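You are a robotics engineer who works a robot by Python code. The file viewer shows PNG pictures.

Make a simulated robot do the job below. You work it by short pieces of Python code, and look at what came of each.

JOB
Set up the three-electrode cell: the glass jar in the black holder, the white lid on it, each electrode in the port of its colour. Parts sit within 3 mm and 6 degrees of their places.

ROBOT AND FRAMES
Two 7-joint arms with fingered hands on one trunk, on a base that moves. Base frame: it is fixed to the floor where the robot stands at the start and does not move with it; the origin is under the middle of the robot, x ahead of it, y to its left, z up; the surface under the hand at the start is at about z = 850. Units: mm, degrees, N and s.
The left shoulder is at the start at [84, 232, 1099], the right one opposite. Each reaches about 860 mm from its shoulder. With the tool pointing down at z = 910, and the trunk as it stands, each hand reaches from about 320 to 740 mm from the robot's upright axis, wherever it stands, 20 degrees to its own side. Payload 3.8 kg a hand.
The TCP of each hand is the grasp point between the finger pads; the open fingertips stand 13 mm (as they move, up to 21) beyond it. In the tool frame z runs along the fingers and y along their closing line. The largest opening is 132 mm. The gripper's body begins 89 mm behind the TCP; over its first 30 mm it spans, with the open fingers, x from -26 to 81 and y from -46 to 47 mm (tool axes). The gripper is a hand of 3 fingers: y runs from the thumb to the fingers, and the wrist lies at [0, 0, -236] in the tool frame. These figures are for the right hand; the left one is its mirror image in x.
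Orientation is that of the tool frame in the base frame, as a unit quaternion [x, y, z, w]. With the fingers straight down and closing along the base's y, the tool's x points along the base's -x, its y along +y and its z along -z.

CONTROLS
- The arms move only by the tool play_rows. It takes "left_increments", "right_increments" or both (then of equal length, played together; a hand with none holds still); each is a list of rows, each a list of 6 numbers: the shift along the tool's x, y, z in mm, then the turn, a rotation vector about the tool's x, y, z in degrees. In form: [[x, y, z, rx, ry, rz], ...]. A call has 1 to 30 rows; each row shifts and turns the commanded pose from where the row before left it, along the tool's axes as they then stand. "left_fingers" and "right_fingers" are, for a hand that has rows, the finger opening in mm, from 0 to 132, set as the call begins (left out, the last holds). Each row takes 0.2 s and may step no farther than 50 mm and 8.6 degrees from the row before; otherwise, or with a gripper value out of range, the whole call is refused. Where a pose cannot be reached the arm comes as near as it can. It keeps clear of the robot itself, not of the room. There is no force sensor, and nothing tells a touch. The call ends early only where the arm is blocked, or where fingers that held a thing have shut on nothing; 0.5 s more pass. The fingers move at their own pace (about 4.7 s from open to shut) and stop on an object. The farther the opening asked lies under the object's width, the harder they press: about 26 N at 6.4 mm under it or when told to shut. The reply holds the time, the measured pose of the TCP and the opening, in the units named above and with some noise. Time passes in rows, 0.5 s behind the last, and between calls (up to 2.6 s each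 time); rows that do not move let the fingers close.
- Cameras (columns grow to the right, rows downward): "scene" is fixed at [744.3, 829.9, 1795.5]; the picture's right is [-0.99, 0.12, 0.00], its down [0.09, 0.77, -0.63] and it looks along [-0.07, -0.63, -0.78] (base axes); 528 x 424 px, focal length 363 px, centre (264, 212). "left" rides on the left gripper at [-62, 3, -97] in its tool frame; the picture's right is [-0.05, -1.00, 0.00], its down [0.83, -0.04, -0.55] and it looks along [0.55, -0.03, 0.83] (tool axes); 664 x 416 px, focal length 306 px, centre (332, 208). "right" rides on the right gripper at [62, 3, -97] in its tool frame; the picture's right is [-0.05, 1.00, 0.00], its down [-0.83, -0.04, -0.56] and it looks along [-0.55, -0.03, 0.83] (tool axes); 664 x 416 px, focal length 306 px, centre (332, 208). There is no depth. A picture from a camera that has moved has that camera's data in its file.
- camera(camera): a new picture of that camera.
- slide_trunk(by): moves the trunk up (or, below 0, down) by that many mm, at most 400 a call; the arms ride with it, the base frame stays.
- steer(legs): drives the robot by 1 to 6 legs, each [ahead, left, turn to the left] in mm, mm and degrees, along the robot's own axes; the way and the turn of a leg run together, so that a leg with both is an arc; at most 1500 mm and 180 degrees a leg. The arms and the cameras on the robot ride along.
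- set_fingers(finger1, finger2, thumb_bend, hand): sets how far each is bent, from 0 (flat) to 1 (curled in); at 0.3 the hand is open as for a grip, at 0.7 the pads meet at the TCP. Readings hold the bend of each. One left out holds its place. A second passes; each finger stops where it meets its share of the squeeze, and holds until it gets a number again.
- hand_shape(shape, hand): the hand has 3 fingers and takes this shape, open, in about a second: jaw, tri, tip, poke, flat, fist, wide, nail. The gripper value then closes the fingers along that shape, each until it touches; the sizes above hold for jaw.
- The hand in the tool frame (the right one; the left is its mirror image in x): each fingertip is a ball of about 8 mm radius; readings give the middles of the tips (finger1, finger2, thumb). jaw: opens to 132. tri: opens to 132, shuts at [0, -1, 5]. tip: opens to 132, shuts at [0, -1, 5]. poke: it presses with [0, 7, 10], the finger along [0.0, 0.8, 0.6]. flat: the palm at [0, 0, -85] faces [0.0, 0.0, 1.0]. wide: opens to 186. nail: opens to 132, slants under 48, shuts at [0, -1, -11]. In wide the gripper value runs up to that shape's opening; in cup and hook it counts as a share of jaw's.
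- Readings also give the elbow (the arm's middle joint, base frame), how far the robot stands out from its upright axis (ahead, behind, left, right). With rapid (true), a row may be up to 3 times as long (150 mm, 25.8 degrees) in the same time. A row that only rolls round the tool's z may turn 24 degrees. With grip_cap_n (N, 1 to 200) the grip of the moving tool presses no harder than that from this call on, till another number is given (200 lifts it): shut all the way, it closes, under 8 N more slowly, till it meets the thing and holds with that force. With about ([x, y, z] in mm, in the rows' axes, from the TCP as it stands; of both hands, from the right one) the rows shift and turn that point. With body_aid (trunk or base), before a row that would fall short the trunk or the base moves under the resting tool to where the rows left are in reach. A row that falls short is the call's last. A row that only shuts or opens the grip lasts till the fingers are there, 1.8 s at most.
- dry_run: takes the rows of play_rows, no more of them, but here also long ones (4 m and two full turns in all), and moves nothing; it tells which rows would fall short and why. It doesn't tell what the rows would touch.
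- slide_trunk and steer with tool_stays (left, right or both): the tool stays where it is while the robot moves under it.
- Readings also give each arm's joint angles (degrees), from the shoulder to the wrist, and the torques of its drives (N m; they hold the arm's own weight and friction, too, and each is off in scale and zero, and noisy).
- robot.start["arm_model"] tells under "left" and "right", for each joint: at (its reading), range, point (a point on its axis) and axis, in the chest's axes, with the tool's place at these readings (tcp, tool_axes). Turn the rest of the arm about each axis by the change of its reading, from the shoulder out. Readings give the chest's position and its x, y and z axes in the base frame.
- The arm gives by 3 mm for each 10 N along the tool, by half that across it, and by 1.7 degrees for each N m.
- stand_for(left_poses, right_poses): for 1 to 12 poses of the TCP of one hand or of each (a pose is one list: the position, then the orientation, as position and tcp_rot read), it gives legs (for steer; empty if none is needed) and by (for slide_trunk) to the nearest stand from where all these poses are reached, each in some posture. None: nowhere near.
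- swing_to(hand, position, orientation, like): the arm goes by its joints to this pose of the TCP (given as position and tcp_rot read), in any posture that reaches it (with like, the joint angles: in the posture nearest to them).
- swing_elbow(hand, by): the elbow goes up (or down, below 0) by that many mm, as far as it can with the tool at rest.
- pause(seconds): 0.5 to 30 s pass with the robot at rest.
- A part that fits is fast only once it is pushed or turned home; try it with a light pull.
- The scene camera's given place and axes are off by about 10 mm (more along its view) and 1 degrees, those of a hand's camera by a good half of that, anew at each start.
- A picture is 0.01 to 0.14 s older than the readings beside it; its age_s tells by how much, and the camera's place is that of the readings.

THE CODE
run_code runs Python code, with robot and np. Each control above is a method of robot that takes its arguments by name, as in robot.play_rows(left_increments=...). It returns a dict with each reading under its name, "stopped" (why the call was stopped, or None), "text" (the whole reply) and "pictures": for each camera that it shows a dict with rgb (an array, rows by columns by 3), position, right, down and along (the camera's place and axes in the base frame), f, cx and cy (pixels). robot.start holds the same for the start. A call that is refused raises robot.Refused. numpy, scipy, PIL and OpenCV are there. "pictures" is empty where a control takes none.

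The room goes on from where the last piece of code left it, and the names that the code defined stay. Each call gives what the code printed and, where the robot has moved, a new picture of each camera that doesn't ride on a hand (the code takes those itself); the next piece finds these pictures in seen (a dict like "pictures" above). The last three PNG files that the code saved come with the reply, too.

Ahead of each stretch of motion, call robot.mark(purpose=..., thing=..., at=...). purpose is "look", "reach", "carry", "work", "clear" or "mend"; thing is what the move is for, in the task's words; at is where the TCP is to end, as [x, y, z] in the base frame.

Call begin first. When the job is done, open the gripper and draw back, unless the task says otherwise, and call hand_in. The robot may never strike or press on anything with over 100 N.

Request:
begin()

```text
The code runs in /workdir/runs/start0.
time: 0.0
left_position: [369.1, 39.0, 1149.0]
left_tcp_rot: [0.0, 1.0, -0.002, -0.001]
left_grip_width: 132.0
left_shape: jaw
left_bend: [0.3, 0.3, 0.3]
left_fingertips: [[-11.6, 74.3, 5.4], [11.8, 74.4, 4.6], [0.3, -74.7, 3.6]]
left_joint angles: [141.5, 50.7, -61.0, 99.1, -54.9, 110.0, 0.7]
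left_joint torques: [13.21, 2.75, 4.89, -3.51, -0.03, -0.09, -0.01]
left_elbow: [345.8, 313.8, 1267.4]
right_position: [354.5, -306.7, 1063.8]
right_tcp_rot: [0.0, 1.0, 0.0, 0.001]
right_grip_width: 131.9
right_shape: jaw
right_bend: [0.3, 0.3, 0.3]
right_fingertips: [[11.8, 74.1, 5.1], [-12.2, 74.1, 5.0], [0.2, -74.6, 4.6]]
right_joint angles: [34.2, 131.5, 14.8, 117.7, -45.0, 88.8, 129.7]
right_joint torques: [5.87, 8.43, 4.28, -3.56, 0.02, 0.06, -0.01]
right_elbow: [114.0, -478.2, 1287.3]
trunk travel left (down, up): [-382.0, 99.0]
robot x, y, heading: [1.9, -3.2, -0.5]
stands out: [457.0, 280.0, 380.0, 561.0]
chest position: [39.0, 0.6, 1081.8]
chest axes: [[0.8987, 0.0, -0.4385], [0.0, 1.0, 0.0], [0.4385, 0.0, 0.8987]]
at 0 s; pictures: scene
```

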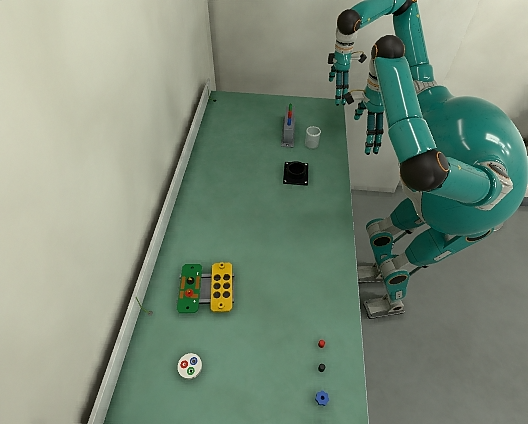

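```python
from PIL import Image
import json
print(robot.start.keys())
print(robot.start['arm_model'])
def save(p,name,scale=1,crop=None):
    im=Image.fromarray(np.array(p['rgb']).astype(np.uint8))
    if crop: im=im.crop(crop)
    im=im.resize((int(im.width*scale),int(im.height*scale)),Image.LANCZOS)
    im.save(name)
P={}
for c in ['scene','left','right']:
    r=robot.camera(camera=c)
    p=r['pictures'][c]; P[c]=p
    print(c,{k:v for k,v in p.items() if k!='rgb'})
    save(p,c+'.png',2)
```

```text
dict_keys(['stopped', 'text', 'time', 'left_position', 'left_tcp_rot', 'left_grip_width', 'left_shape', 'left_bend', 'left_fingertips', 'left_joint angles', 'left_joint torques', 'left_elbow', 'right_position', 'right_tcp_rot', 'right_grip_width', 'right_shape', 'right_bend', 'right_fingertips', 'right_joint angles', 'right_joint torques', 'right_elbow', 'trunk travel left (down, up)', 'robot x, y, heading', 'stands out', 'chest position', 'chest axes', 'pictures', 'arm_model'])
{'left': {'at': [141.55, 50.69, -61.03, 99.09, -54.86, 110.0, 0.72], 'range': [[-66.0, 170.0], [-23.0, 147.0], [-147.0, 147.0], [2.0, 144.0], [-164.0, 164.0], [-115.0, 115.0], [-172.0, 172.0]], 'point': [[20.0, 173.9, 0.0], [32.7, 232.2, 34.7], [82.8, 264.5, 110.9], [197.5, 313.4, 301.3], [197.1, 229.5, 355.2], [164.7, 39.4, 416.7], [188.9, 39.4, 367.3]], 'axis': [[0.0, -0.9553, -0.2955], [-0.7831, -0.1838, 0.5941], [-0.5186, -0.3343, -0.787], [0.8514, -0.2869, -0.4391], [0.1599, 0.9393, -0.3037], [0.8986, -0.0111, 0.4387], [-0.4387, 0.0012, 0.8986]], 'slides': [False, False, False, False, False, False, False], 'tcp': [268.4, 39.2, 204.3], 'tool_axes': [[-0.8986, -0.0014, -0.4387], [-0.0007, 1.0, -0.0017], [0.4387, -0.0012, -0.8986]]}, 'right': {'at': [34.15, 131.5, 14.78, 117.68, -45.01, 88.77, 129.73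], 'range': [[-66.0, 170.0], [-23.0, 147.0], [-147.0, 147.0], [2.0, 144.0], [-164.0, 164.0], [-115.0, 115.0], [-172.0, 172.0]], 'point': [[20.0, -173.9, 0.0], [31.5, -241.9, 3.4], [9.1, -316.3, 60.9], [-23.3, -480.7, 215.0], [46.6, -435.7, 270.1], [188.3, -306.4, 334.5], [212.5, -306.4, 285.1]], 'axis': [[0.0, -0.9553, 0.2955], [-0.8276, -0.1659, -0.5363], [-0.2311, -0.7699, 0.5948], [-0.7057, 0.5535, 0.4422], [0.7004, 0.6389, 0.3182], [-0.5742, 0.7692, -0.2804], [0.4388, 0.0, -0.8986]], 'slides': [False, False, False, False, False, False, False], 'tcp': [292.1, -306.4, 122.1], 'tool_axes': [[-0.8986, 0.0002, -0.4388], [0.0001, 1.0, 0.0001], [0.4388, 0.0, -0.8986]]}}
scene {'position': array([ 744.3,  829.9, 1795.5]), 'right': array([-0.993 ,  0.1182,  0.    ]), 'down': array([ 0.0917,  0.7708, -0.6305]), 'along': array([-0.0745, -0.626 , -0.7762]), 'f': 363.4, 'cx': 264.0, 'cy': 212.0, 'age_s': 0.024}
left {'position': array([ 432.9,   43.1, 1245.6]), 'right': array([ 0.054 , -0.9986,  0.0014]), 'down': array([-0.8311, -0.0442,  0.5543]), 'along': array([-0.5535, -0.0311, -0.8322]), 'f': 305.9, 'cx': 332.0, 'cy': 208.0, 'age_s': 0.048}
right {'position': array([ 293.4, -303.2, 1160.7]), 'right': array([ 5.230e-02,  9.986e-01, -8.000e-04]), 'down': array([ 0.8312, -0.0431,  0.5544]), 'along': array([ 0.5535, -0.0296, -0.8322]), 'f': 305.9, 'cx': 332.0, 'cy': 208.0, 'age_s': 0.038}
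at 0 s; pictures: scene.png, left.png, right.png
```

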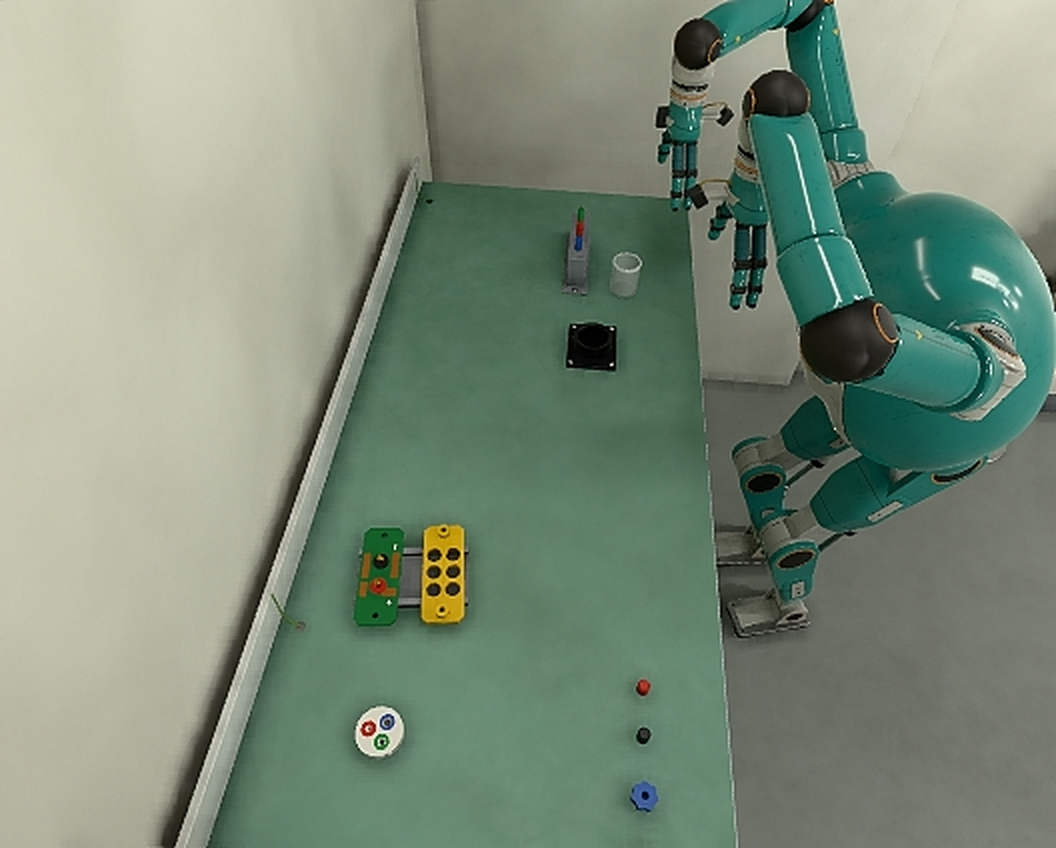

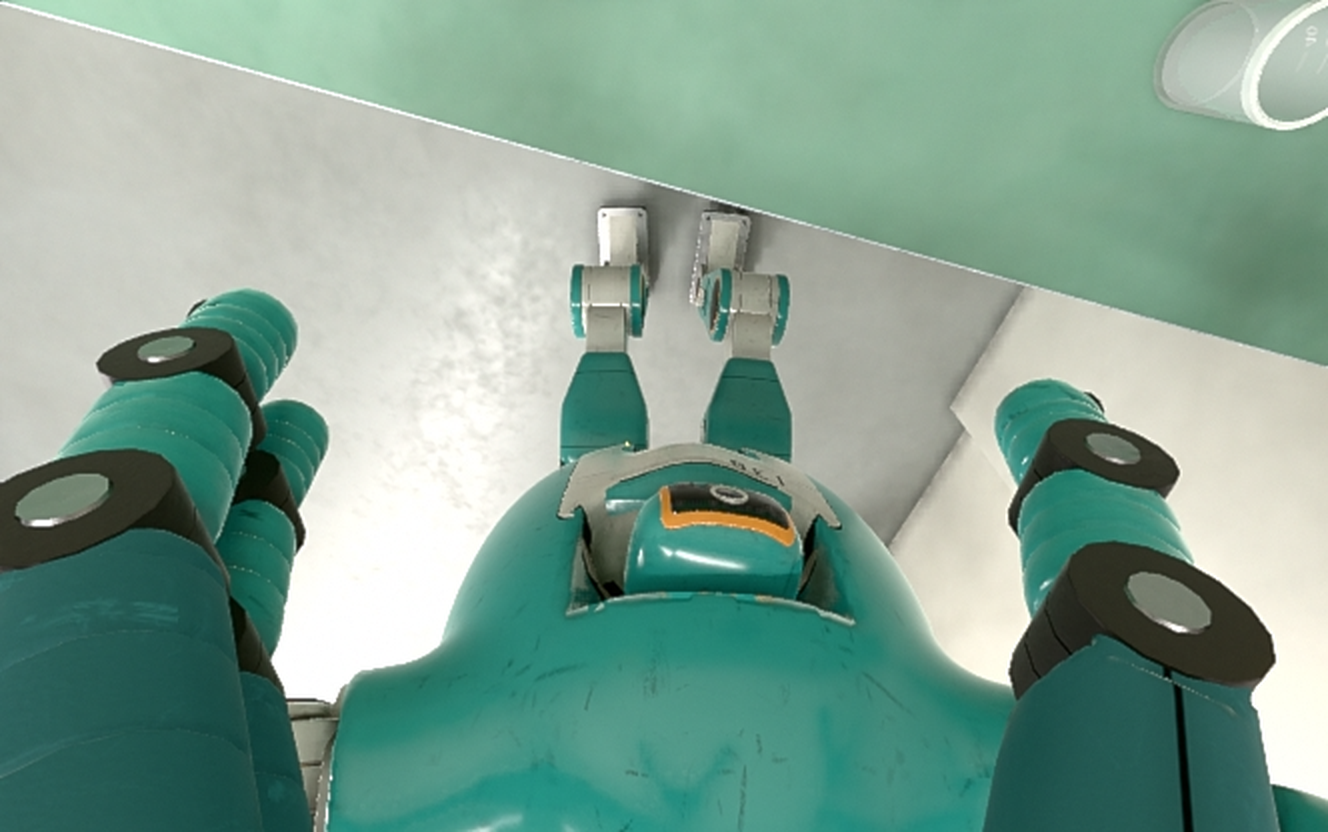

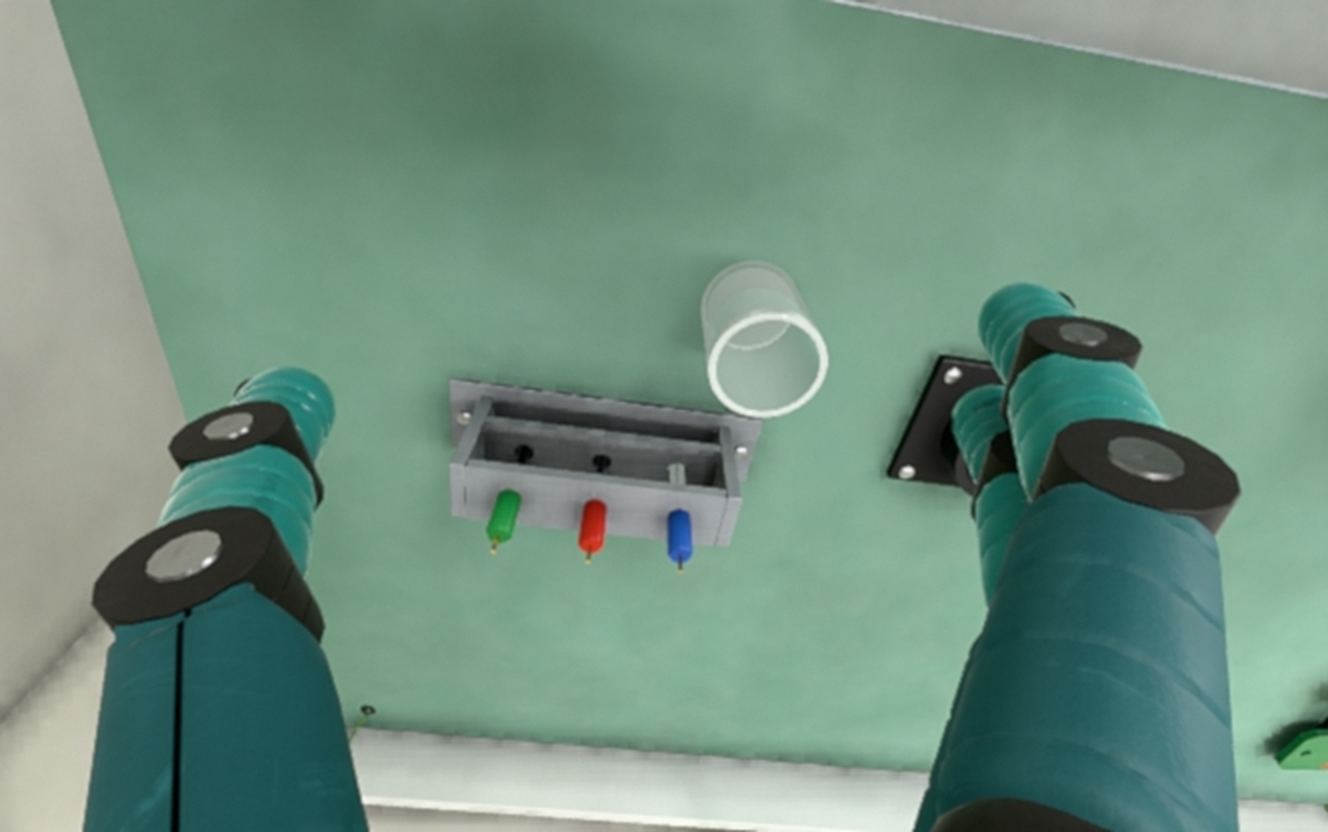

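```python
from scipy.spatial.transform import Rotation as Rot
def grab(c,n=4):
    ps=[robot.camera(camera=c)['pictures'][c] for i in range(n)]
    p=dict(ps[-1]); p['rgb']=np.mean([np.array(q['rgb'],float) for q in ps],0)
    for k in ['position','right','down','along']:
        p[k]=np.mean([q[k] for q in ps],0)
    return p
def ray(p,u,v):
    d=np.array(p['along'])+np.array(p['right'])*(u-p['cx'])/p['f']+np.array(p['down'])*(v-p['cy'])/p['f']
    return np.array(p['position'],float),d/np.linalg.norm(d)
def onz(p,u,v,z):
    o,d=ray(p,u,v); return o+d*(z-o[2])/d[2]
def proj(p,X):
    X=np.array(X,float)-p['position']
    z=X@p['along']
    return np.stack([p['cx']+p['f']*(X@p['right'])/z,p['cy']+p['f']*(X@p['down'])/z],-1)
def tri(obs):
    A=np.zeros((3,3));b=np.zeros(3)
    for p,u,v in obs:
        o,d=ray(p,u,v);M=np.eye(3)-np.outer(d,d);A+=M;b+=M@o
    X=np.linalg.solve(A,b)
    return X,[np.round(proj(p,X)-[u,v],1) for p,u,v in obs]
S0=grab('scene',8);R0=grab('right',6);L0=grab('left',4)
save(S0,'a.png',10,(260,90,340,195))
save(S0,'b.png',12,(160,335,220,395))
save(R0,'c.png',5,(210,115,450,300))
```

```text
at 0 s; pictures: a.png, b.png, c.png
```

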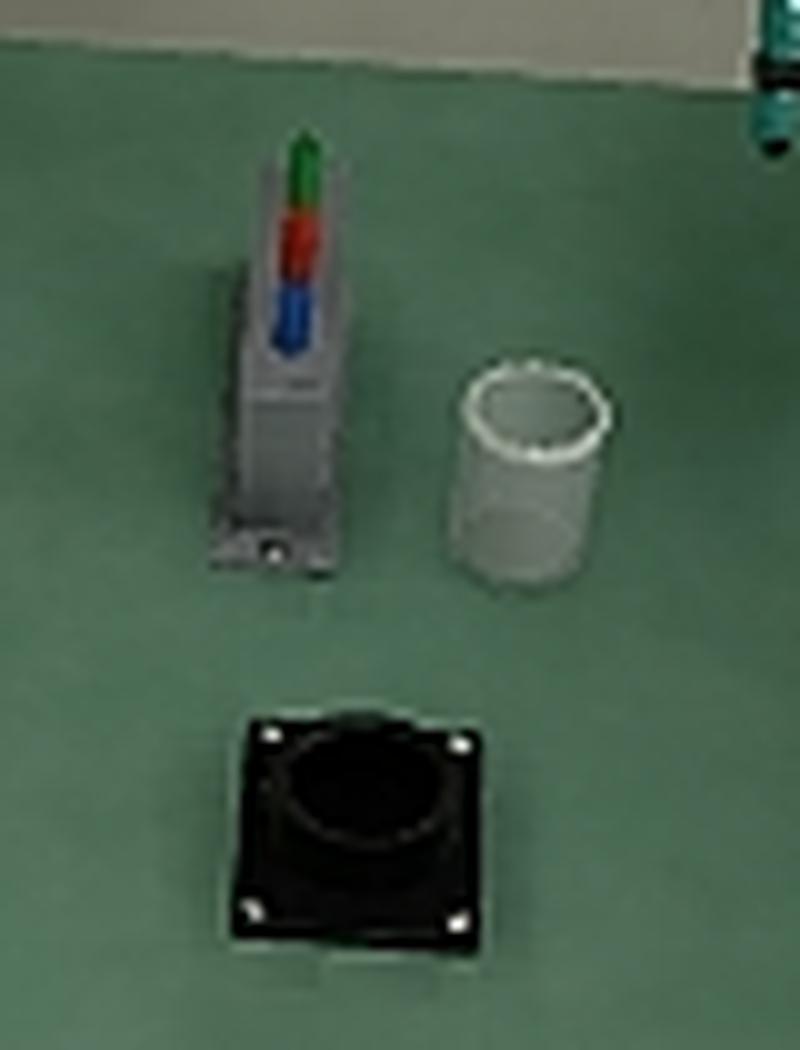

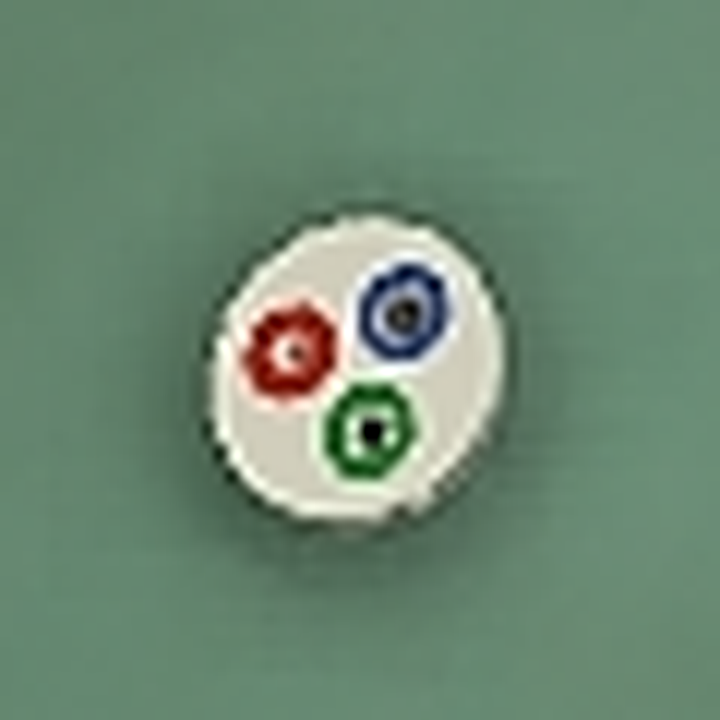

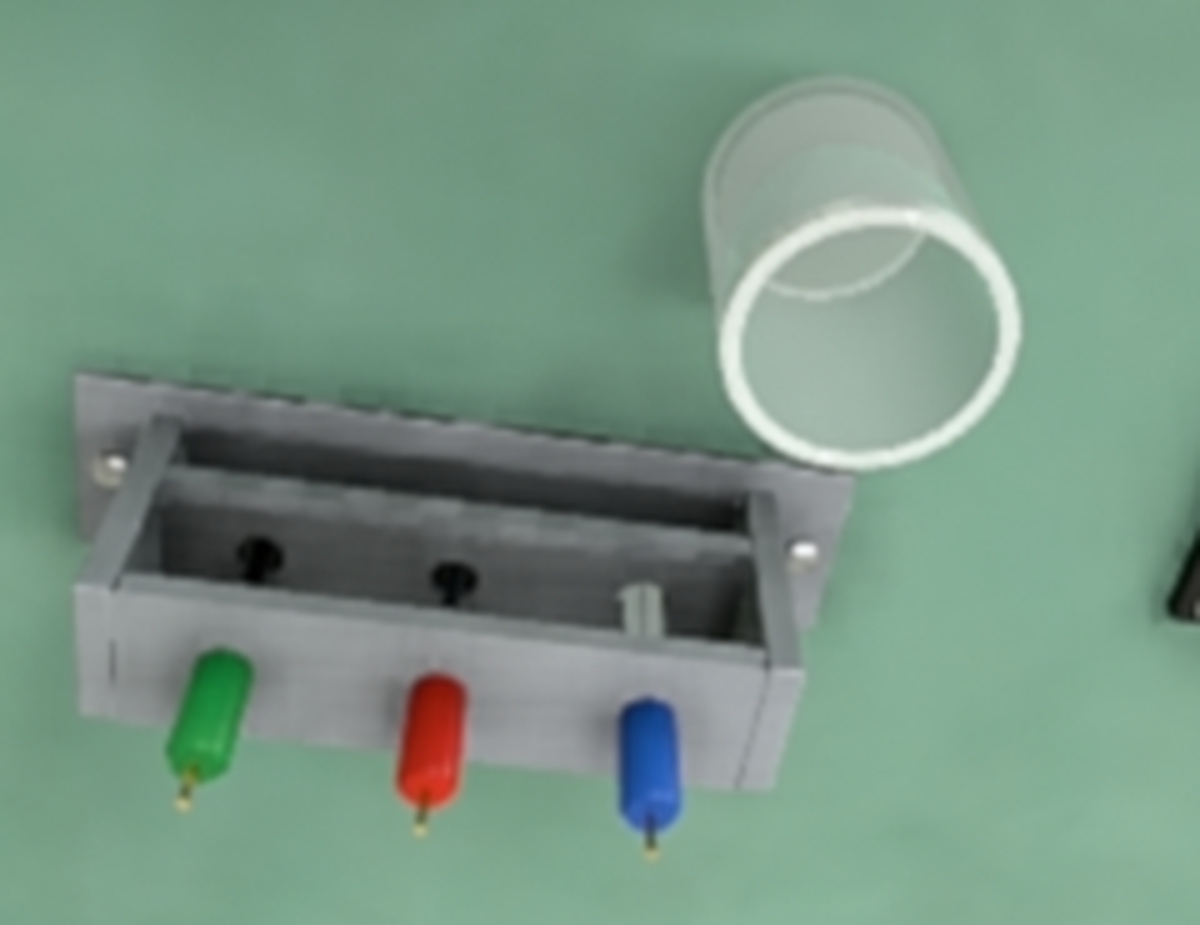

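```python
sa=lambda x,y:(S0,260+x/10,90+y/10)
rc=lambda x,y:(R0,210+x/5,115+y/5)
r2=lambda x,y:(R0,x/2,y/2)
print('jar top',tri([sa(537,412),rc(870,336)]))
print('jar bot',tri([sa(518,545),rc(826,188)]))
print('rack screw',tri([sa(274,551),rc(802,552)]))
print('holder screw near',tri([sa(461,744),r2(953,374)]))
print('holder screw far',tri([sa(271,735),r2(907,472)]))
print('blue base',tri([sa(290,345),rc(648,718)]))
for n,o in [('h1',sa(271,735)),('h2',sa(461,744)),('h3',sa(253,910)),('h4',sa(458,922)),('h1r',r2(907,472)),('h2r',r2(953,374)),('rs',sa(274,551)),('rs r',rc(802,552)),('rs2 r',rc(113,466)),('jarb',sa(518,545)),('jarb r',rc(826,188))]:
    print(n,onz(*o,856).round(1))
print('lid',onz(S0,160+358/12,335+368/12,865), onz(S0,160+210/12,335+380/12,865), onz(S0,160+506/12,335+355/12,865))
for u,v in [(686,200),(712,520),(737,845),(424,183),(210,845),(643,687),(643,735),(644,796),(443,575),(380,575),(300,626)]:
    print(u,v,onz(S0,u/2,v/2,850).round())
for u,v in [(830,0),(1328,98),(52,0),(185,420),(360,730),(925,772)]:
    print(u,v,onz(R0,u/2,v/2,850).round())
for u,v in [(0,5),(1328,365),(664,185)]:
    print(u,v,onz(L0,u/2,v/2,850).round())
```

```text
jar top (array([ 427.37014897, -260.11342866,  912.1953849 ]), [array([-1.2, -0.8]), array([ 2.9, -5.1])])
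jar bot (array([ 427.53559682, -260.63801504,  845.33018885]), [array([-1.1, -0.6]), array([ 2.2, -4. ])])
rack screw (array([ 524.47757013, -264.64189237,  849.551124  ]), [array([-0.9, -0.8]), array([ 1.9, -3.2])])
holder screw near (array([ 473.64143709, -143.76355372,  851.99387845]), [array([-1.1, -0.5]), array([ 2.3, -3.5])])
holder screw far (array([ 543.82457961, -158.14457329,  852.51653062]), [array([-1.2, -0.8]), array([ 2.3, -3.7])])
blue base (array([ 514.72180204, -304.50198795,  918.49179898]), [array([-0.8, -0.9]), array([ 2.3, -3.7])])
h1 [ 540.9 -149.4  856. ]
h2 [ 471.3 -136.2  856. ]
h3 [561.5 -60.7 856. ]
h4 [489.8 -46.2 856. ]
h1r [ 546.9 -161.7  856. ]
h2r [ 475.8 -147.4  856. ]
rs [ 523.2 -252.1  856. ]
rs r [ 524.5 -267.7  856. ]
rs2 r [ 490.2 -433.   856. ]
jarb [ 427.6 -244.4  856. ]
jarb r [ 427.5 -264.2  856. ]
lid [893.25898391 540.63058654 865.        ] [923.25790198 539.4269957  865.        ] [863.15778878 541.64017335 865.        ]
686 200 [ 227. -532.  850.]
712 520 [399. 286. 850.]
737 845 [490. 709. 850.]
424 183 [ 806. -668.  850.]
210 845 [1086.  638.  850.]
643 687 [557. 521. 850.]
643 735 [570. 579. 850.]
644 796 [584. 647. 850.]
443 575 [808. 330. 850.]
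380 575 [897. 319. 850.]
300 626 [1005.  384.  850.]
830 0 [ 294. -234.  850.]
1328 98 [343.  -5. 850.]
52 0 [ 277. -560.  850.]
185 420 [ 488. -608.  850.]
360 730 [ 835. -614.  850.]
925 772 [939. -77. 850.]
0 5 [415. 398. 850.]
1328 365 [ 241. -458.  850.]
664 185 [342.  38. 850.]
at 0 s; pictures: none, as the robot has not moved
```

```python
r=robot.camera(camera='right'); print(r.keys()); print(r['text'])
for i in range(5):
    r=robot.camera(camera='right'); p=r['pictures']['right']
    print(p['position'],p['along'],p['right'],r.get('right_position'),r.get('right_tcp_rot'),r.get('robot x, y, heading'))
def Rdown(yaw=0):
    return Rot.from_euler('z',yaw,degrees=True)*Rot.from_quat([0,1,0,0])
def pose(p,R): return [float(x) for x in list(p)+list(R.as_quat())]
for yaw in [0,45,90,135,180,-45,-90,-135]:
    r=robot.stand_for(left_poses=[pose([893,541,875],Rdown(yaw)),pose([893,541,980],Rdown(yaw))])
    print(yaw,r['text'])
import cv2
def savear(p,name,scale,crop,gain=1,gamma=1,off=0):
    a=np.clip((np.array(p['rgb'],float)-off)*gain,0,255)/255
    q=dict(p);q['rgb']=a**gamma*255; save(q,name,scale,crop)
savear(S0,'a.png',24,(276,155,316,190),gain=3,gamma=0.7)
save(L0,'b.png',8,(560,0,664,75))
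```

```text
dict_keys(['stopped', 'text', 'taken', 'pictures'])
taken
[ 293.4 -303.2 1160.7] [ 0.5535 -0.0296 -0.8322] [ 5.230e-02  9.986e-01 -8.000e-04] None None None
[ 293.4 -303.2 1160.7] [ 0.5535 -0.0296 -0.8322] [ 5.230e-02  9.986e-01 -8.000e-04] None None None
[ 293.4 -303.2 1160.7] [ 0.5535 -0.0296 -0.8322] [ 5.230e-02  9.986e-01 -8.000e-04] None None None
[ 293.4 -303.2 1160.7] [ 0.5535 -0.0296 -0.8322] [ 5.230e-02  9.986e-01 -8.000e-04] None None None
[ 293.4 -303.2 1160.7] [ 0.5535 -0.0296 -0.8322] [ 5.230e-02  9.986e-01 -8.000e-04] None None None
0 legs: [[225.0, 300.0, 0.0], [0.0, 0.0, -30.0]]
by: 0.0
45 legs: [[225.0, 300.0, 0.0], [0.0, 0.0, -30.0]]
by: 0.0
90 legs: [[225.0, 300.0, 0.0], [0.0, 0.0, -30.0]]
by: 0.0
135 legs: [[225.0, 300.0, 0.0], [0.0, 0.0, -30.0]]
by: 0.0
180 legs: [[225.0, 300.0, 0.0], [0.0, 0.0, -30.0]]
by: 0.0
-45 legs: [[225.0, 300.0, 0.0], [0.0, 0.0, -30.0]]
by: 0.0
-90 legs: [[225.0, 300.0, 0.0], [0.0, 0.0, -30.0]]
by: 0.0
-135 legs: [[225.0, 300.0, 0.0], [0.0, 0.0, -30.0]]
by: 0.0
at 0 s; pictures: scene, a.png, b.png
```

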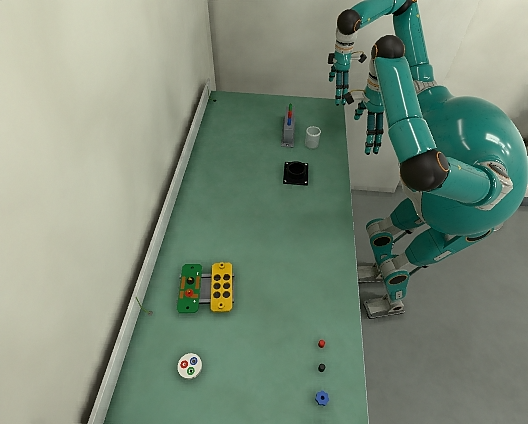

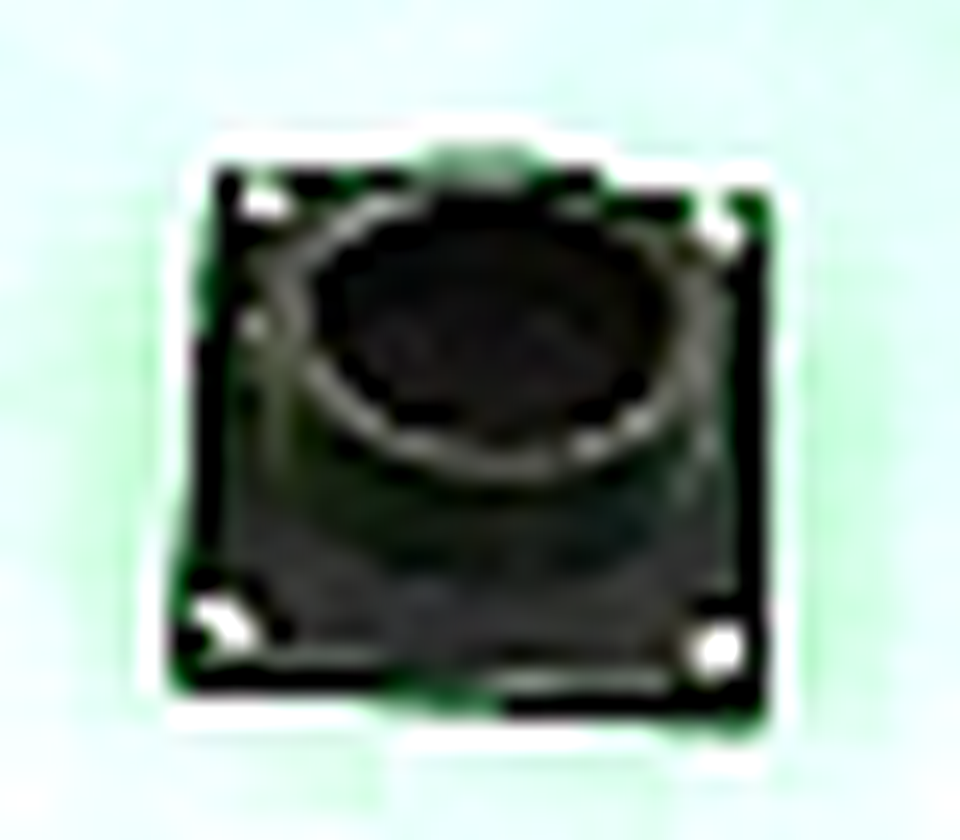

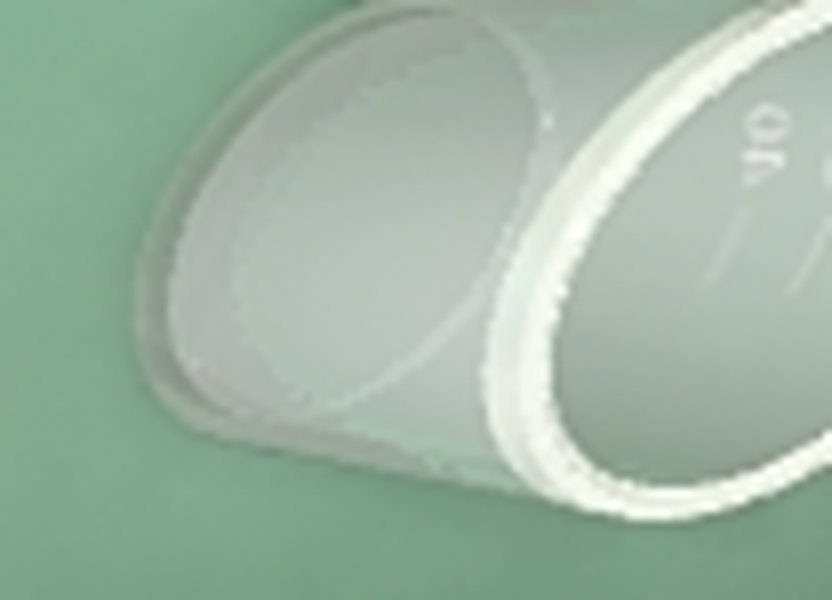

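```python
from scipy.spatial.transform import Slerp
from scipy.interpolate import PchipInterpolator
CMD={h:[np.array(robot.start[h+'_position'],float),Rot.from_quat([0,1,0,0])] for h in ['left','right']}
LAST=robot.start
def path(h,wps,Rend=None,n=None,v=28,w=6.0,rfrac=(0,1),start=None):
    p0,R0_=start or CMD[h]
    Rend=R0_ if Rend is None else Rend
    pts=np.array([p0]+[np.array(x,float) for x in wps])
    seg=np.maximum(np.linalg.norm(np.diff(pts,axis=0),axis=1),1e-6); s=np.r_[0,np.cumsum(seg)]; L=s[-1]; s/=L
    f=PchipInterpolator(s,pts,axis=0)
    ang=np.degrees((R0_.inv()*Rend).magnitude())
    if n is None: n=int(max(2,np.ceil(L/v)+1,np.ceil(ang/w/(rfrac[1]-rfrac[0]))+1))
    k=np.arange(n)+0.5; ramp=max(1,min(3,n/3))
    vel=np.minimum(1,np.minimum(k,n-k)/ramp); t=np.cumsum(vel)/vel.sum(); t[-1]=1
    sl=Slerp([0,1],Rot.concatenate([R0_,Rend]))
    return [(f(x),sl(np.clip((x-rfrac[0])/(rfrac[1]-rfrac[0]),0,1))) for x in t]
def torows(h,poses):
    p,R=CMD[h]; rows=[]
    for q,Q in poses:
        rows.append([float(x) for x in list(R.inv().apply(q-p))+list((R.inv()*Q).as_rotvec(degrees=True))]); p,R=q,Q
    return rows
def rep(r,hs=('left','right')):
    print('t',r['time'],'stopped',r['stopped'],'base',r['robot x, y, heading'],'chest',r['chest position'])
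    for h in hs:
        p=np.array(r[h+'_position']);R=Rot.from_quat(r[h+'_tcp_rot'])
        print(h,p,'err',(p-CMD[h][0]).round(1),'rot err',(R*CMD[h][1].inv()).as_rotvec(degrees=True).round(2),'grip',r[h+'_grip_width'])
        print('  tips',r[h+'_fingertips'],'\n  q',r[h+'_joint angles'],'tq',r[h+'_joint torques'],'elbow',r[h+'_elbow'])
def play(left=None,right=None,lf=None,rf=None,dry=False,**kw):
    global LAST
    d={'left':left,'right':right}; d={h:v for h,v in d.items() if v}
    n=max(len(v) for v in d.values())
    for h in d:
        d[h]=d[h]+[d[h][-1]]*(n-len(d[h])); kw[h+'_increments']=torows(h,d[h])
    if dry:
        r=robot.dry_run(**kw); print(r['text']); return r
    if lf is not None: kw['left_fingers']=lf
    if rf is not None: kw['right_fingers']=rf
    r=robot.play_rows(**kw); LAST=r
    for h in d: CMD[h]=[np.array(d[h][-1][0]),d[h][-1][1]]
    rep(r,list(d))
    if r['stopped']: print(r['text'])
    return r
def hold(h,n=1): return [tuple(CMD[h])]*n
VIEWS={}
def snap(name,c,n=4):
    p=grab(c,n)
    if c!='scene':
        p['tcp']=np.array(LAST[c+'_position']);p['R']=Rot.from_quat(LAST[c+'_tcp_rot']);p['cmd']=[CMD[c][0].copy(),CMD[c][1]];p['tips']=np.array(LAST[c+'_fingertips'])
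    p['cam']=c; VIEWS[name]=p; return p
R0=snap('R0','right',6);L0=snap('L0','left');S0=snap('S0','scene',8)
pp=path('right',[[427,-262,985]],Rdown(60))
print(len(pp))
play(right=pp+path('right',[[427,-262,910]],start=pp[-1])+[(np.array([518,-108,960.]),Rdown(60)),(np.array([518,-108,910.]),Rdown(60))],dry=True)
```

```text
11
right hand would fall short: row 16, 17 (row 16: joint 2 at its end (1 is at the shoulder); short by 87.0 mm and 0.0 degrees; another posture of the arm reaches the last pose; with body_aid the robot looks for a place from which the rows are in reach)
right fingertips at the last pose, as now bent (base frame): [[449.0, -81.0, 905.0], [461.0, -60.0, 905.0], [584.0, -145.0, 906.0]]
at 0 s; pictures: scene
```

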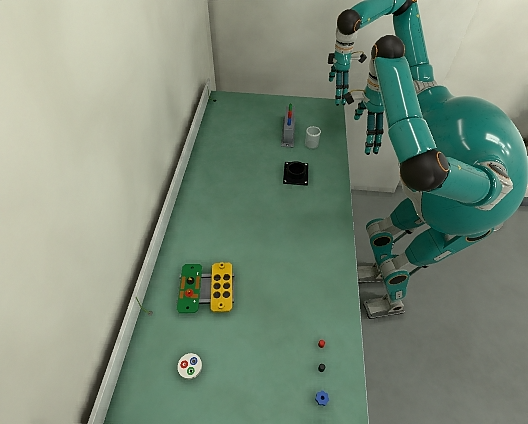

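```python
from scipy.optimize import least_squares
AM=robot.start['arm_model']
def fk(h,q,chest=None):
    m=AM[h]; cp,ca=chest or (np.array(LAST['chest position']),np.array(LAST['chest axes']).T)
    Rm=np.eye(3);t=np.zeros(3);pts=[]
    for i in range(7):
        a=np.array(m['axis'][i]);a=a/np.linalg.norm(a);p=np.array(m['point'][i])
        pts.append(cp+ca@(Rm@p+t))
        Ri=Rot.from_rotvec(a*np.radians(q[i]-m['at'][i])).as_matrix()
        t=t+Rm@(p-Ri@p);Rm=Rm@Ri
    return cp+ca@(Rm@np.array(m['tcp'])+t),Rot.from_matrix(ca@Rm@np.array(m['tool_axes']).T),np.array(pts)
for h in ['left','right']:
    p,R,pts=fk(h,LAST[h+'_joint angles']);print(p,R.as_quat(),pts.round())
def ik(h,p,R,q0,chest=None,wq=1e-3):
    lo,hi=np.array(AM[h]['range']).T
    def f(q):
        a,b,_=fk(h,q,chest); return np.r_[a-p,(b*R.inv()).as_rotvec(degrees=True)*3,wq*(q-q0)]
    s=least_squares(f,np.clip(q0,lo+.1,hi-.1),bounds=(lo,hi),max_nfev=60)
    return s.x,np.linalg.norm(s.fun[:6])
rng=np.random.default_rng(0)
def allik(h,p,R,N=25,chest=None):
    lo,hi=np.array(AM[h]['range']).T;out=[]
    for i in range(N):
        q,e=ik(h,np.array(p,float),R,rng.uniform(lo,hi),chest)
        if e<1: out.append(q)
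    out.sort(key=lambda q:q[0])
    for q in out: print('  ',q.round(),'margin',np.minimum(q-lo,hi-q).min().round(),'elbow',fk(h,q,chest)[2][3].round())
    return out
for p in [[427,-262,910],[518,-108,910],[518,-108,1040]]:
    print(p);allik('right',p,Rdown(60))
```

```text
[ 369.98518412   39.86788758 1147.56480071] [-6.38794217e-04  9.99999501e-01 -7.53406157e-04  1.51558972e-04] [[  57.  174. 1073.]
 [  84.  233. 1099.]
 [ 162.  265. 1145.]
 [ 349.  314. 1266.]
 [ 372.  230. 1314.]
 [ 370.   40. 1384.]
 [ 370.   40. 1329.]]
[ 354.8986513  -305.68784508 1063.68081671] [-5.26670280e-04  9.99999794e-01 -9.99449419e-05  3.54255529e-04] [[  57. -173. 1073.]
 [  69. -241. 1071.]
 [  74. -316. 1133.]
 [ 112. -480. 1285.]
 [ 199. -435. 1304.]
 [ 355. -306. 1300.]
 [ 355. -306. 1245.]]
[427, -262, 910]
   [-23. 135.  50. 115. -64.  69.  80.] margin 12.0 elbow [ 224. -460. 1242.]
   [-22. 135.  49. 115. -64.  68.  80.] margin 12.0 elbow [ 224. -459. 1244.]
   [ -18.  137.   43.  115.  119.  -66. -102.] margin 10.0 elbow [ 223. -451. 1256.]
   [ -16.  138.   40.  115.  120.  -65. -103.] margin 9.0 elbow [ 222. -447. 1261.]
   [ -8. 144.  29. 116. -54.  58.  73.] margin 3.0 elbow [ 218. -423. 1288.]
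   [ -5. 147.  24. 116. -50.  55.  70.] margin 0.0 elbow [ 216. -409. 1300.]
   [ -5. 147.  24. 116. -50.  55.  70.] margin 0.0 elbow [ 216. -409. 1300.]
   [ 78.  78. -33. 122. -85. 105.  92.] margin 10.0 elbow [ 268. -502. 1067.]
   [116.  89. -82. 123. -77.  84.  89.] margin 21.0 elbow [ 249. -501. 1172.]
   [ 145.  -22.  117.  123. -100.  -87.  141.] margin 1.0 elbow [ 295.    6. 1159.]
   [ 148.  -21.  121.  123. -102.  -83.  141.] margin 2.0 elbow [ 293.    4. 1175.]
   [150. -19. 124. 123.  77.  81. -38.] margin 4.0 elbow [2.910e+02 1.000e+00 1.187e+03]
   [155. -16. 130. 123.  75.  75. -37.] margin 7.0 elbow [ 287.   -7. 1213.]
   [ 158.   84. -134.  123.  -69.   66.   83.] margin 12.0 elbow [ 239. -467. 1258.]
   [ 161.   82. -138.  122.  -68.   64.   82.] margin 9.0 elbow [ 239. -461. 1267.]
   [161. -11. 138. 122.  70.  68. -34.] margin 9.0 elbow [ 280.  -23. 1251.]
[518, -108, 910]
   [  94.   44.  -41.   97. -101.  115.   97.] margin 0.0 elbow [ 383. -346. 1026.]
   [  94.   44.  -41.   97. -101.  115.   97.] margin 0.0 elbow [ 383. -346. 1026.]
   [109.  54. -66.  97.  94. -97. -82.] margin 18.0 elbow [ 379. -370. 1110.]
   [113.  56. -72.  97. -83.  93.  97.] margin 22.0 elbow [ 376. -371. 1128.]
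   [115.  56. -75.  97. -81.  91.  97.] margin 24.0 elbow [ 375. -371. 1138.]
   [ 138.   56. -108.   97.  115.  -71.  -89.] margin 32.0 elbow [ 357. -346. 1230.]
   [ 144.   54. -117.   97.  -59.   66.   88.] margin 26.0 elbow [ 349. -330. 1255.]
   [159. -23. 142.  97.  72.  78.  -2.] margin 0.0 elbow [ 255.   23. 1202.]
   [161. -21. 145.  97.  70.  75.  -1.] margin 2.0 elbow [ 255.   18. 1214.]
[518, -108, 1040]
   [ 116.   51.  -52.   88.   98. -115.  -83.] margin 0.0 elbow [ 385. -343. 1147.]
   [ 116.   51.  -52.   88.   98. -115.  -83.] margin 0.0 elbow [ 385. -343. 1147.]
   [120.  53. -58.  88. -79. 111.  96.] margin 4.0 elbow [ 379. -348. 1165.]
   [129.  56. -73.  88. -71. 102.  94.] margin 13.0 elbow [ 364. -354. 1204.]
   [ 149.   57. -104.   88.  124.  -86.  -94.] margin 21.0 elbow [ 329. -340. 1280.]
   [ 150.   57. -106.   89.  -55.   85.   85.] margin 20.0 elbow [ 327. -338. 1284.]
   [158. -23. 119.  88.  72. 101.  -1.] margin 0.0 elbow [ 256.   20. 1210.]
   [158. -23. 119.  88.  72. 101.  -1.] margin 0.0 elbow [ 256.   20. 1210.]
   [158. -23. 119.  88.  72. 101.  -1.] margin 0.0 elbow [ 256.   20. 1210.]
   [160. -22. 121.  88.  71. 100.  -1.] margin 1.0 elbow [ 254.   18. 1216.]
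   [ 165.   49. -131.   88.  -38.   74.   74.] margin 5.0 elbow [ 294. -297. 1337.]
at 0 s; pictures: none, as the robot has not moved
```

```python
q0=np.array(LAST['right_joint angles'])
for q1g in [125,135,145]:
    qg,e=ik('right',np.array([427,-262,1000.]),Rdown(60),np.array([q1g,88,-q1g+40,120,-70,85,85.]),wq=1e-2)
    print(qg.round(),e,fk('right',qg)[2][3].round())
    for t in np.linspace(0,1,9):
        p,R,pts=fk('right',q0+(qg-q0)*t); print('   ',p.round(),R.apply([0,0,1]).round(2),pts[3].round())
```

```text
[130.  90. -83. 118. -67.  94.  87.] 0.00036166312249683757 [ 241. -494. 1205.]
    [ 355. -306. 1064.] [ 0. -0. -1.] [ 112. -480. 1285.]
    [ 360. -329. 1059.] [ 0.03  0.06 -1.  ] [ 101. -503. 1259.]
    [ 367. -341. 1048.] [ 0.05  0.12 -0.99] [ 102. -521. 1232.]
    [ 376. -341. 1034.] [ 0.05  0.18 -0.98] [ 114. -533. 1206.]
    [ 387. -331. 1020.] [ 0.03  0.21 -0.98] [ 135. -538. 1186.]
    [ 398. -314. 1008.] [ 0.01  0.21 -0.98] [ 162. -536. 1175.]
    [ 409. -294. 1001.] [-0.01  0.17 -0.98] [ 191. -528. 1174.]
    [ 418. -275.  998.] [-0.02  0.1  -0.99] [ 219. -513. 1184.]
    [ 427. -262. 1000.] [ 0.  0. -1.] [ 241. -494. 1205.]
[139.  90. -93. 118. -66.  91.  85.] 0.0002794225236722708 [ 235. -491. 1219.]
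    [ 355. -306. 1064.] [ 0. -0. -1.] [ 112. -480. 1285.]
    [ 360. -330. 1059.] [ 0.04  0.07 -1.  ] [ 100. -503. 1259.]
    [ 368. -341. 1047.] [ 0.05  0.14 -0.99] [ 100. -522. 1231.]
    [ 378. -339. 1032.] [ 0.05  0.2  -0.98] [ 113. -534. 1205.]
    [ 389. -327. 1018.] [ 0.03  0.23 -0.97] [ 135. -538. 1186.]
    [ 400. -309. 1006.] [ 0.01  0.23 -0.97] [ 162. -536. 1177.]
    [ 411. -288.  999.] [-0.02  0.19 -0.98] [ 191. -526. 1180.]
    [ 419. -271.  996.] [-0.02  0.11 -0.99] [ 217. -511. 1194.]
    [ 427. -262. 1000.] [ 0.  0. -1.] [ 235. -491. 1219.]
[ 147.   90. -104.  118.  -64.   88.   84.] 0.00028376192369706767 [ 230. -487. 1234.]
    [ 355. -306. 1064.] [ 0. -0. -1.] [ 112. -480. 1285.]
    [ 361. -330. 1058.] [ 0.04  0.08 -1.  ] [  99. -504. 1258.]
    [ 369. -341. 1046.] [ 0.06  0.16 -0.99] [  99. -523. 1229.]
    [ 380. -337. 1030.] [ 0.05  0.22 -0.97] [ 112. -535. 1203.]
    [ 392. -322. 1015.] [ 0.03  0.26 -0.97] [ 136. -539. 1185.]
    [ 403. -302. 1003.] [-0.    0.26 -0.97] [ 165. -535. 1179.]
    [ 412. -281.  996.] [-0.02  0.21 -0.98] [ 193. -524. 1185.]
    [ 420. -266.  995.] [-0.03  0.12 -0.99] [ 217. -507. 1204.]
    [ 427. -262. 1000.] [ 0. -0. -1.] [ 230. -487. 1234.]
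at 0 s; pictures: none, as the robot has not moved
```

```python
for u,v in [(706,378),(790,383)]: print('S',onz(S0,u/2,v/2,0).round())
for u,v in [(1025,288),(952,408),(965,430),(893,540)]: print('L',onz(L0,u/2,v/2,0).round())
save(S0,'a.png',4,(300,0,528,240))
```

```text
S [ -45. -745.    0.]
S [-317. -690.   -0.]
L [ -24. -760.    0.]
L [-335. -700.    0.]
L [-398. -753.    0.]
L [-782. -674.    0.]
at 0 s; pictures: a.png
```

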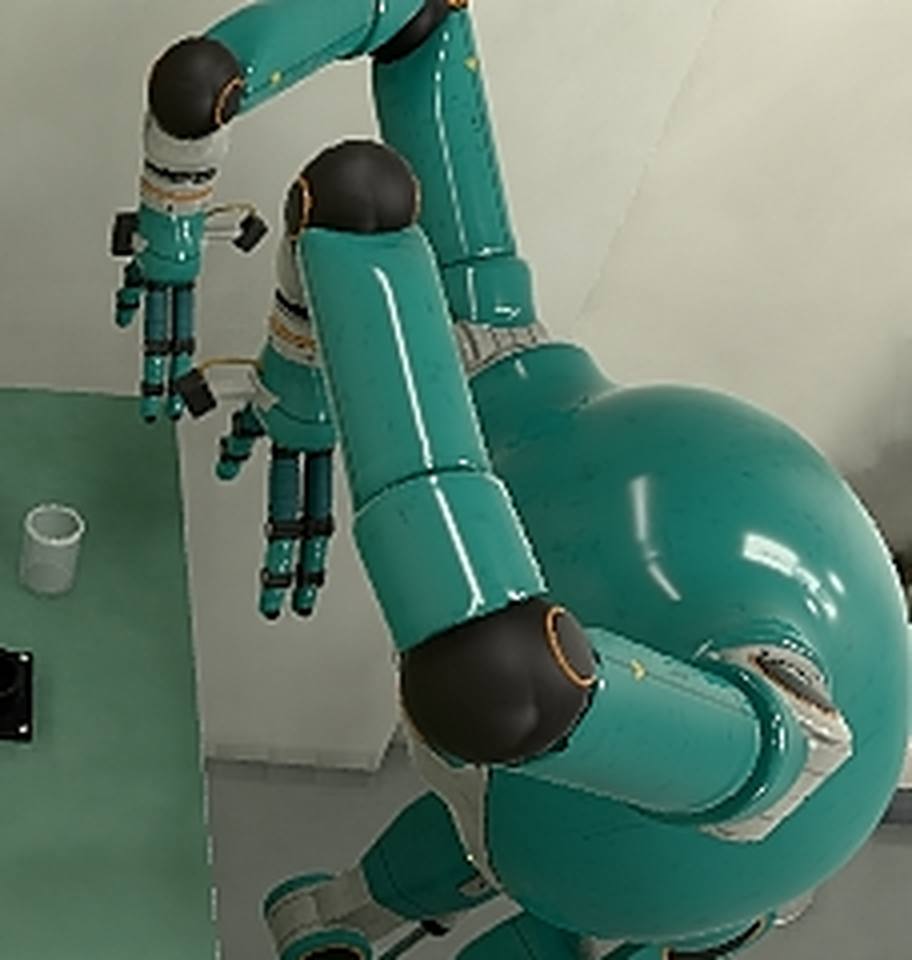

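```python
robot.mark(purpose='reach',thing='glass jar',at=[427,-262,910])
tp=np.array([427,-262,1000.])
r=robot.swing_to(hand='right',position=tp.tolist(),orientation=Rdown(60).as_quat().tolist(),like=[135,90,-88,118,-66,92,86])
LAST=r;CMD['right']=[tp,Rdown(60)];rep(r)
R1=snap('R1','right',6);save(R1,'a.png',2)
```

```text
t 3.9 stopped None base [1.9, -3.2, -0.5] chest [39.0, 0.4, 1083.6]
left [ 369.    38.9 1148.9] err [-0.1 -0.1 -0.1] rot err [-0.23  0.11  0.  ] grip 132.0
  tips [[-11.6, 74.3, 5.4], [11.8, 74.4, 4.6], [0.3, -74.7, 3.6]] 
  q [141.4, 50.7, -61.1, 99.2, -54.9, 109.9, 0.7] tq [13.58, 3.52, 4.97, -3.69, -0.07, -0.09, 0.02] elbow [347.1, 312.4, 1265.4]
right [ 426.8 -262.4 1000.4] err [-0.2 -0.4  0.4] rot err [ 0.06 -0.1   0.16] grip 131.9
  tips [[11.8, 74.1, 5.1], [-12.2, 74.1, 5.0], [0.2, -74.6, 4.6]] 
  q [129.9, 89.9, -82.8, 118.1, -66.8, 93.6, 86.6] tq [10.15, 0.62, 5.52, -2.16, 0.04, 0.08, 0.04] elbow [242.5, -492.7, 1208.3]
at 4 s; pictures: scene, a.png
```

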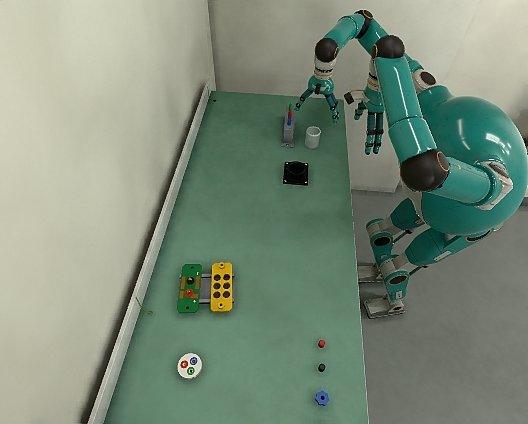

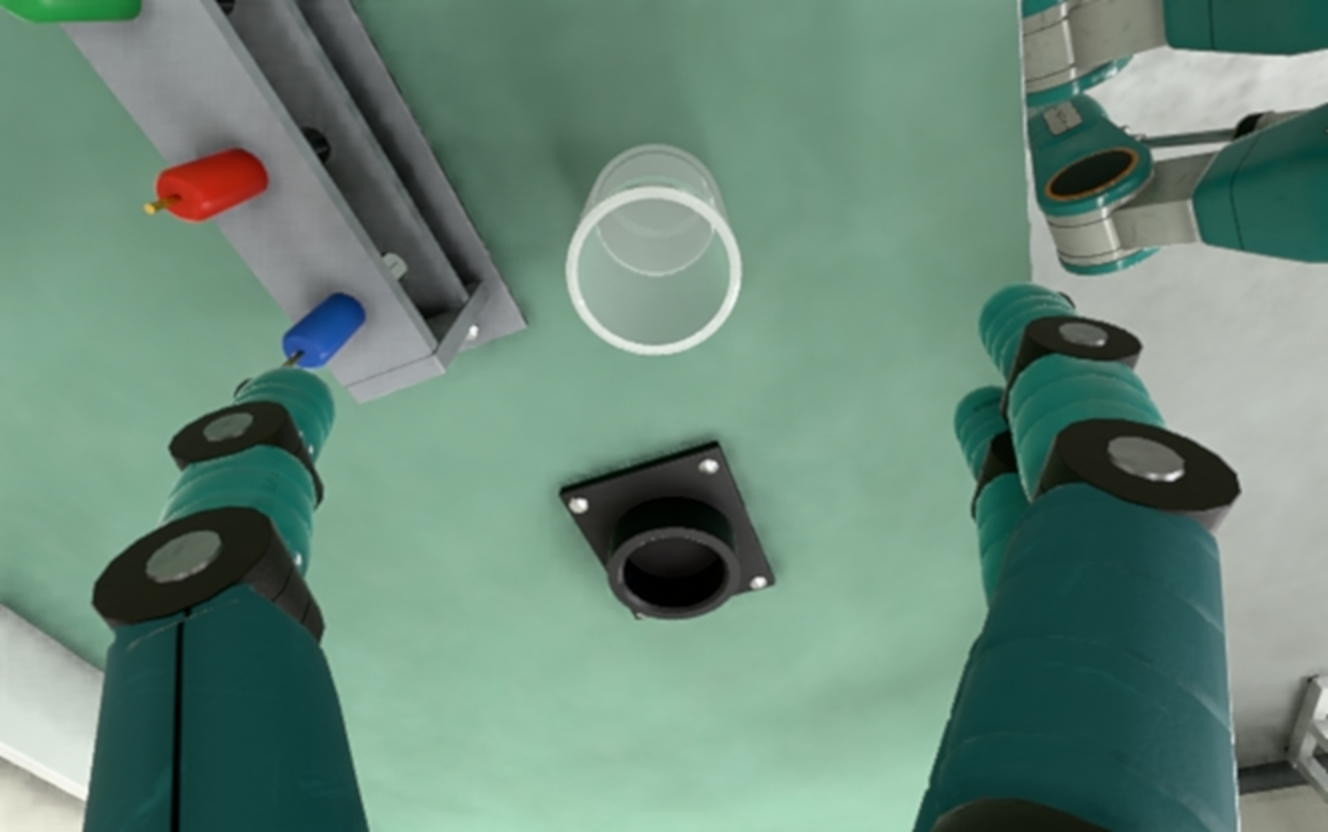

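```python
savear(R1,'a.png',9,(270,210,400,320),gamma=0.7)
save(R1,'b.png',5,(60,40,280,215))
save(R1,'c.png',8,(270,60,390,190))
# straightness of table edge in left pic
a=np.array(L0['rgb']);g=a[...,1]-a[...,0]
xs=[];ys=[]
for x in range(15,660,15):
    y0=int(2.5+x*180/664); seg=g[max(0,y0-6):y0+7,x]; hi=seg[0];lo=seg[-1]
    ys.append(max(0,y0-6)+np.clip((seg-lo)/(hi-lo),0,1).sum());xs.append(x)
c=np.polyfit(xs,ys,1);print((np.array(ys)-np.polyval(c,xs)).round(1))
```

```text
[-0.   0.1 -0.   0.1 -0.2  0.   0.1  0.1 -0.2 -0.1 -0.  -0.   0.   0.
  0.1  0.1  0.   0.  -0.1 -0.  -0.   0.   0.1  0.   0.   0.1 -0.1  0.2
 -0.1 -0.1 -0.   0.  -0.   0.1 -0.1 -0.1 -0.1 -0.1 -0.  -0.1  0.2  0.1
  0. ]
at 4 s; pictures: a.png, b.png, c.png
```

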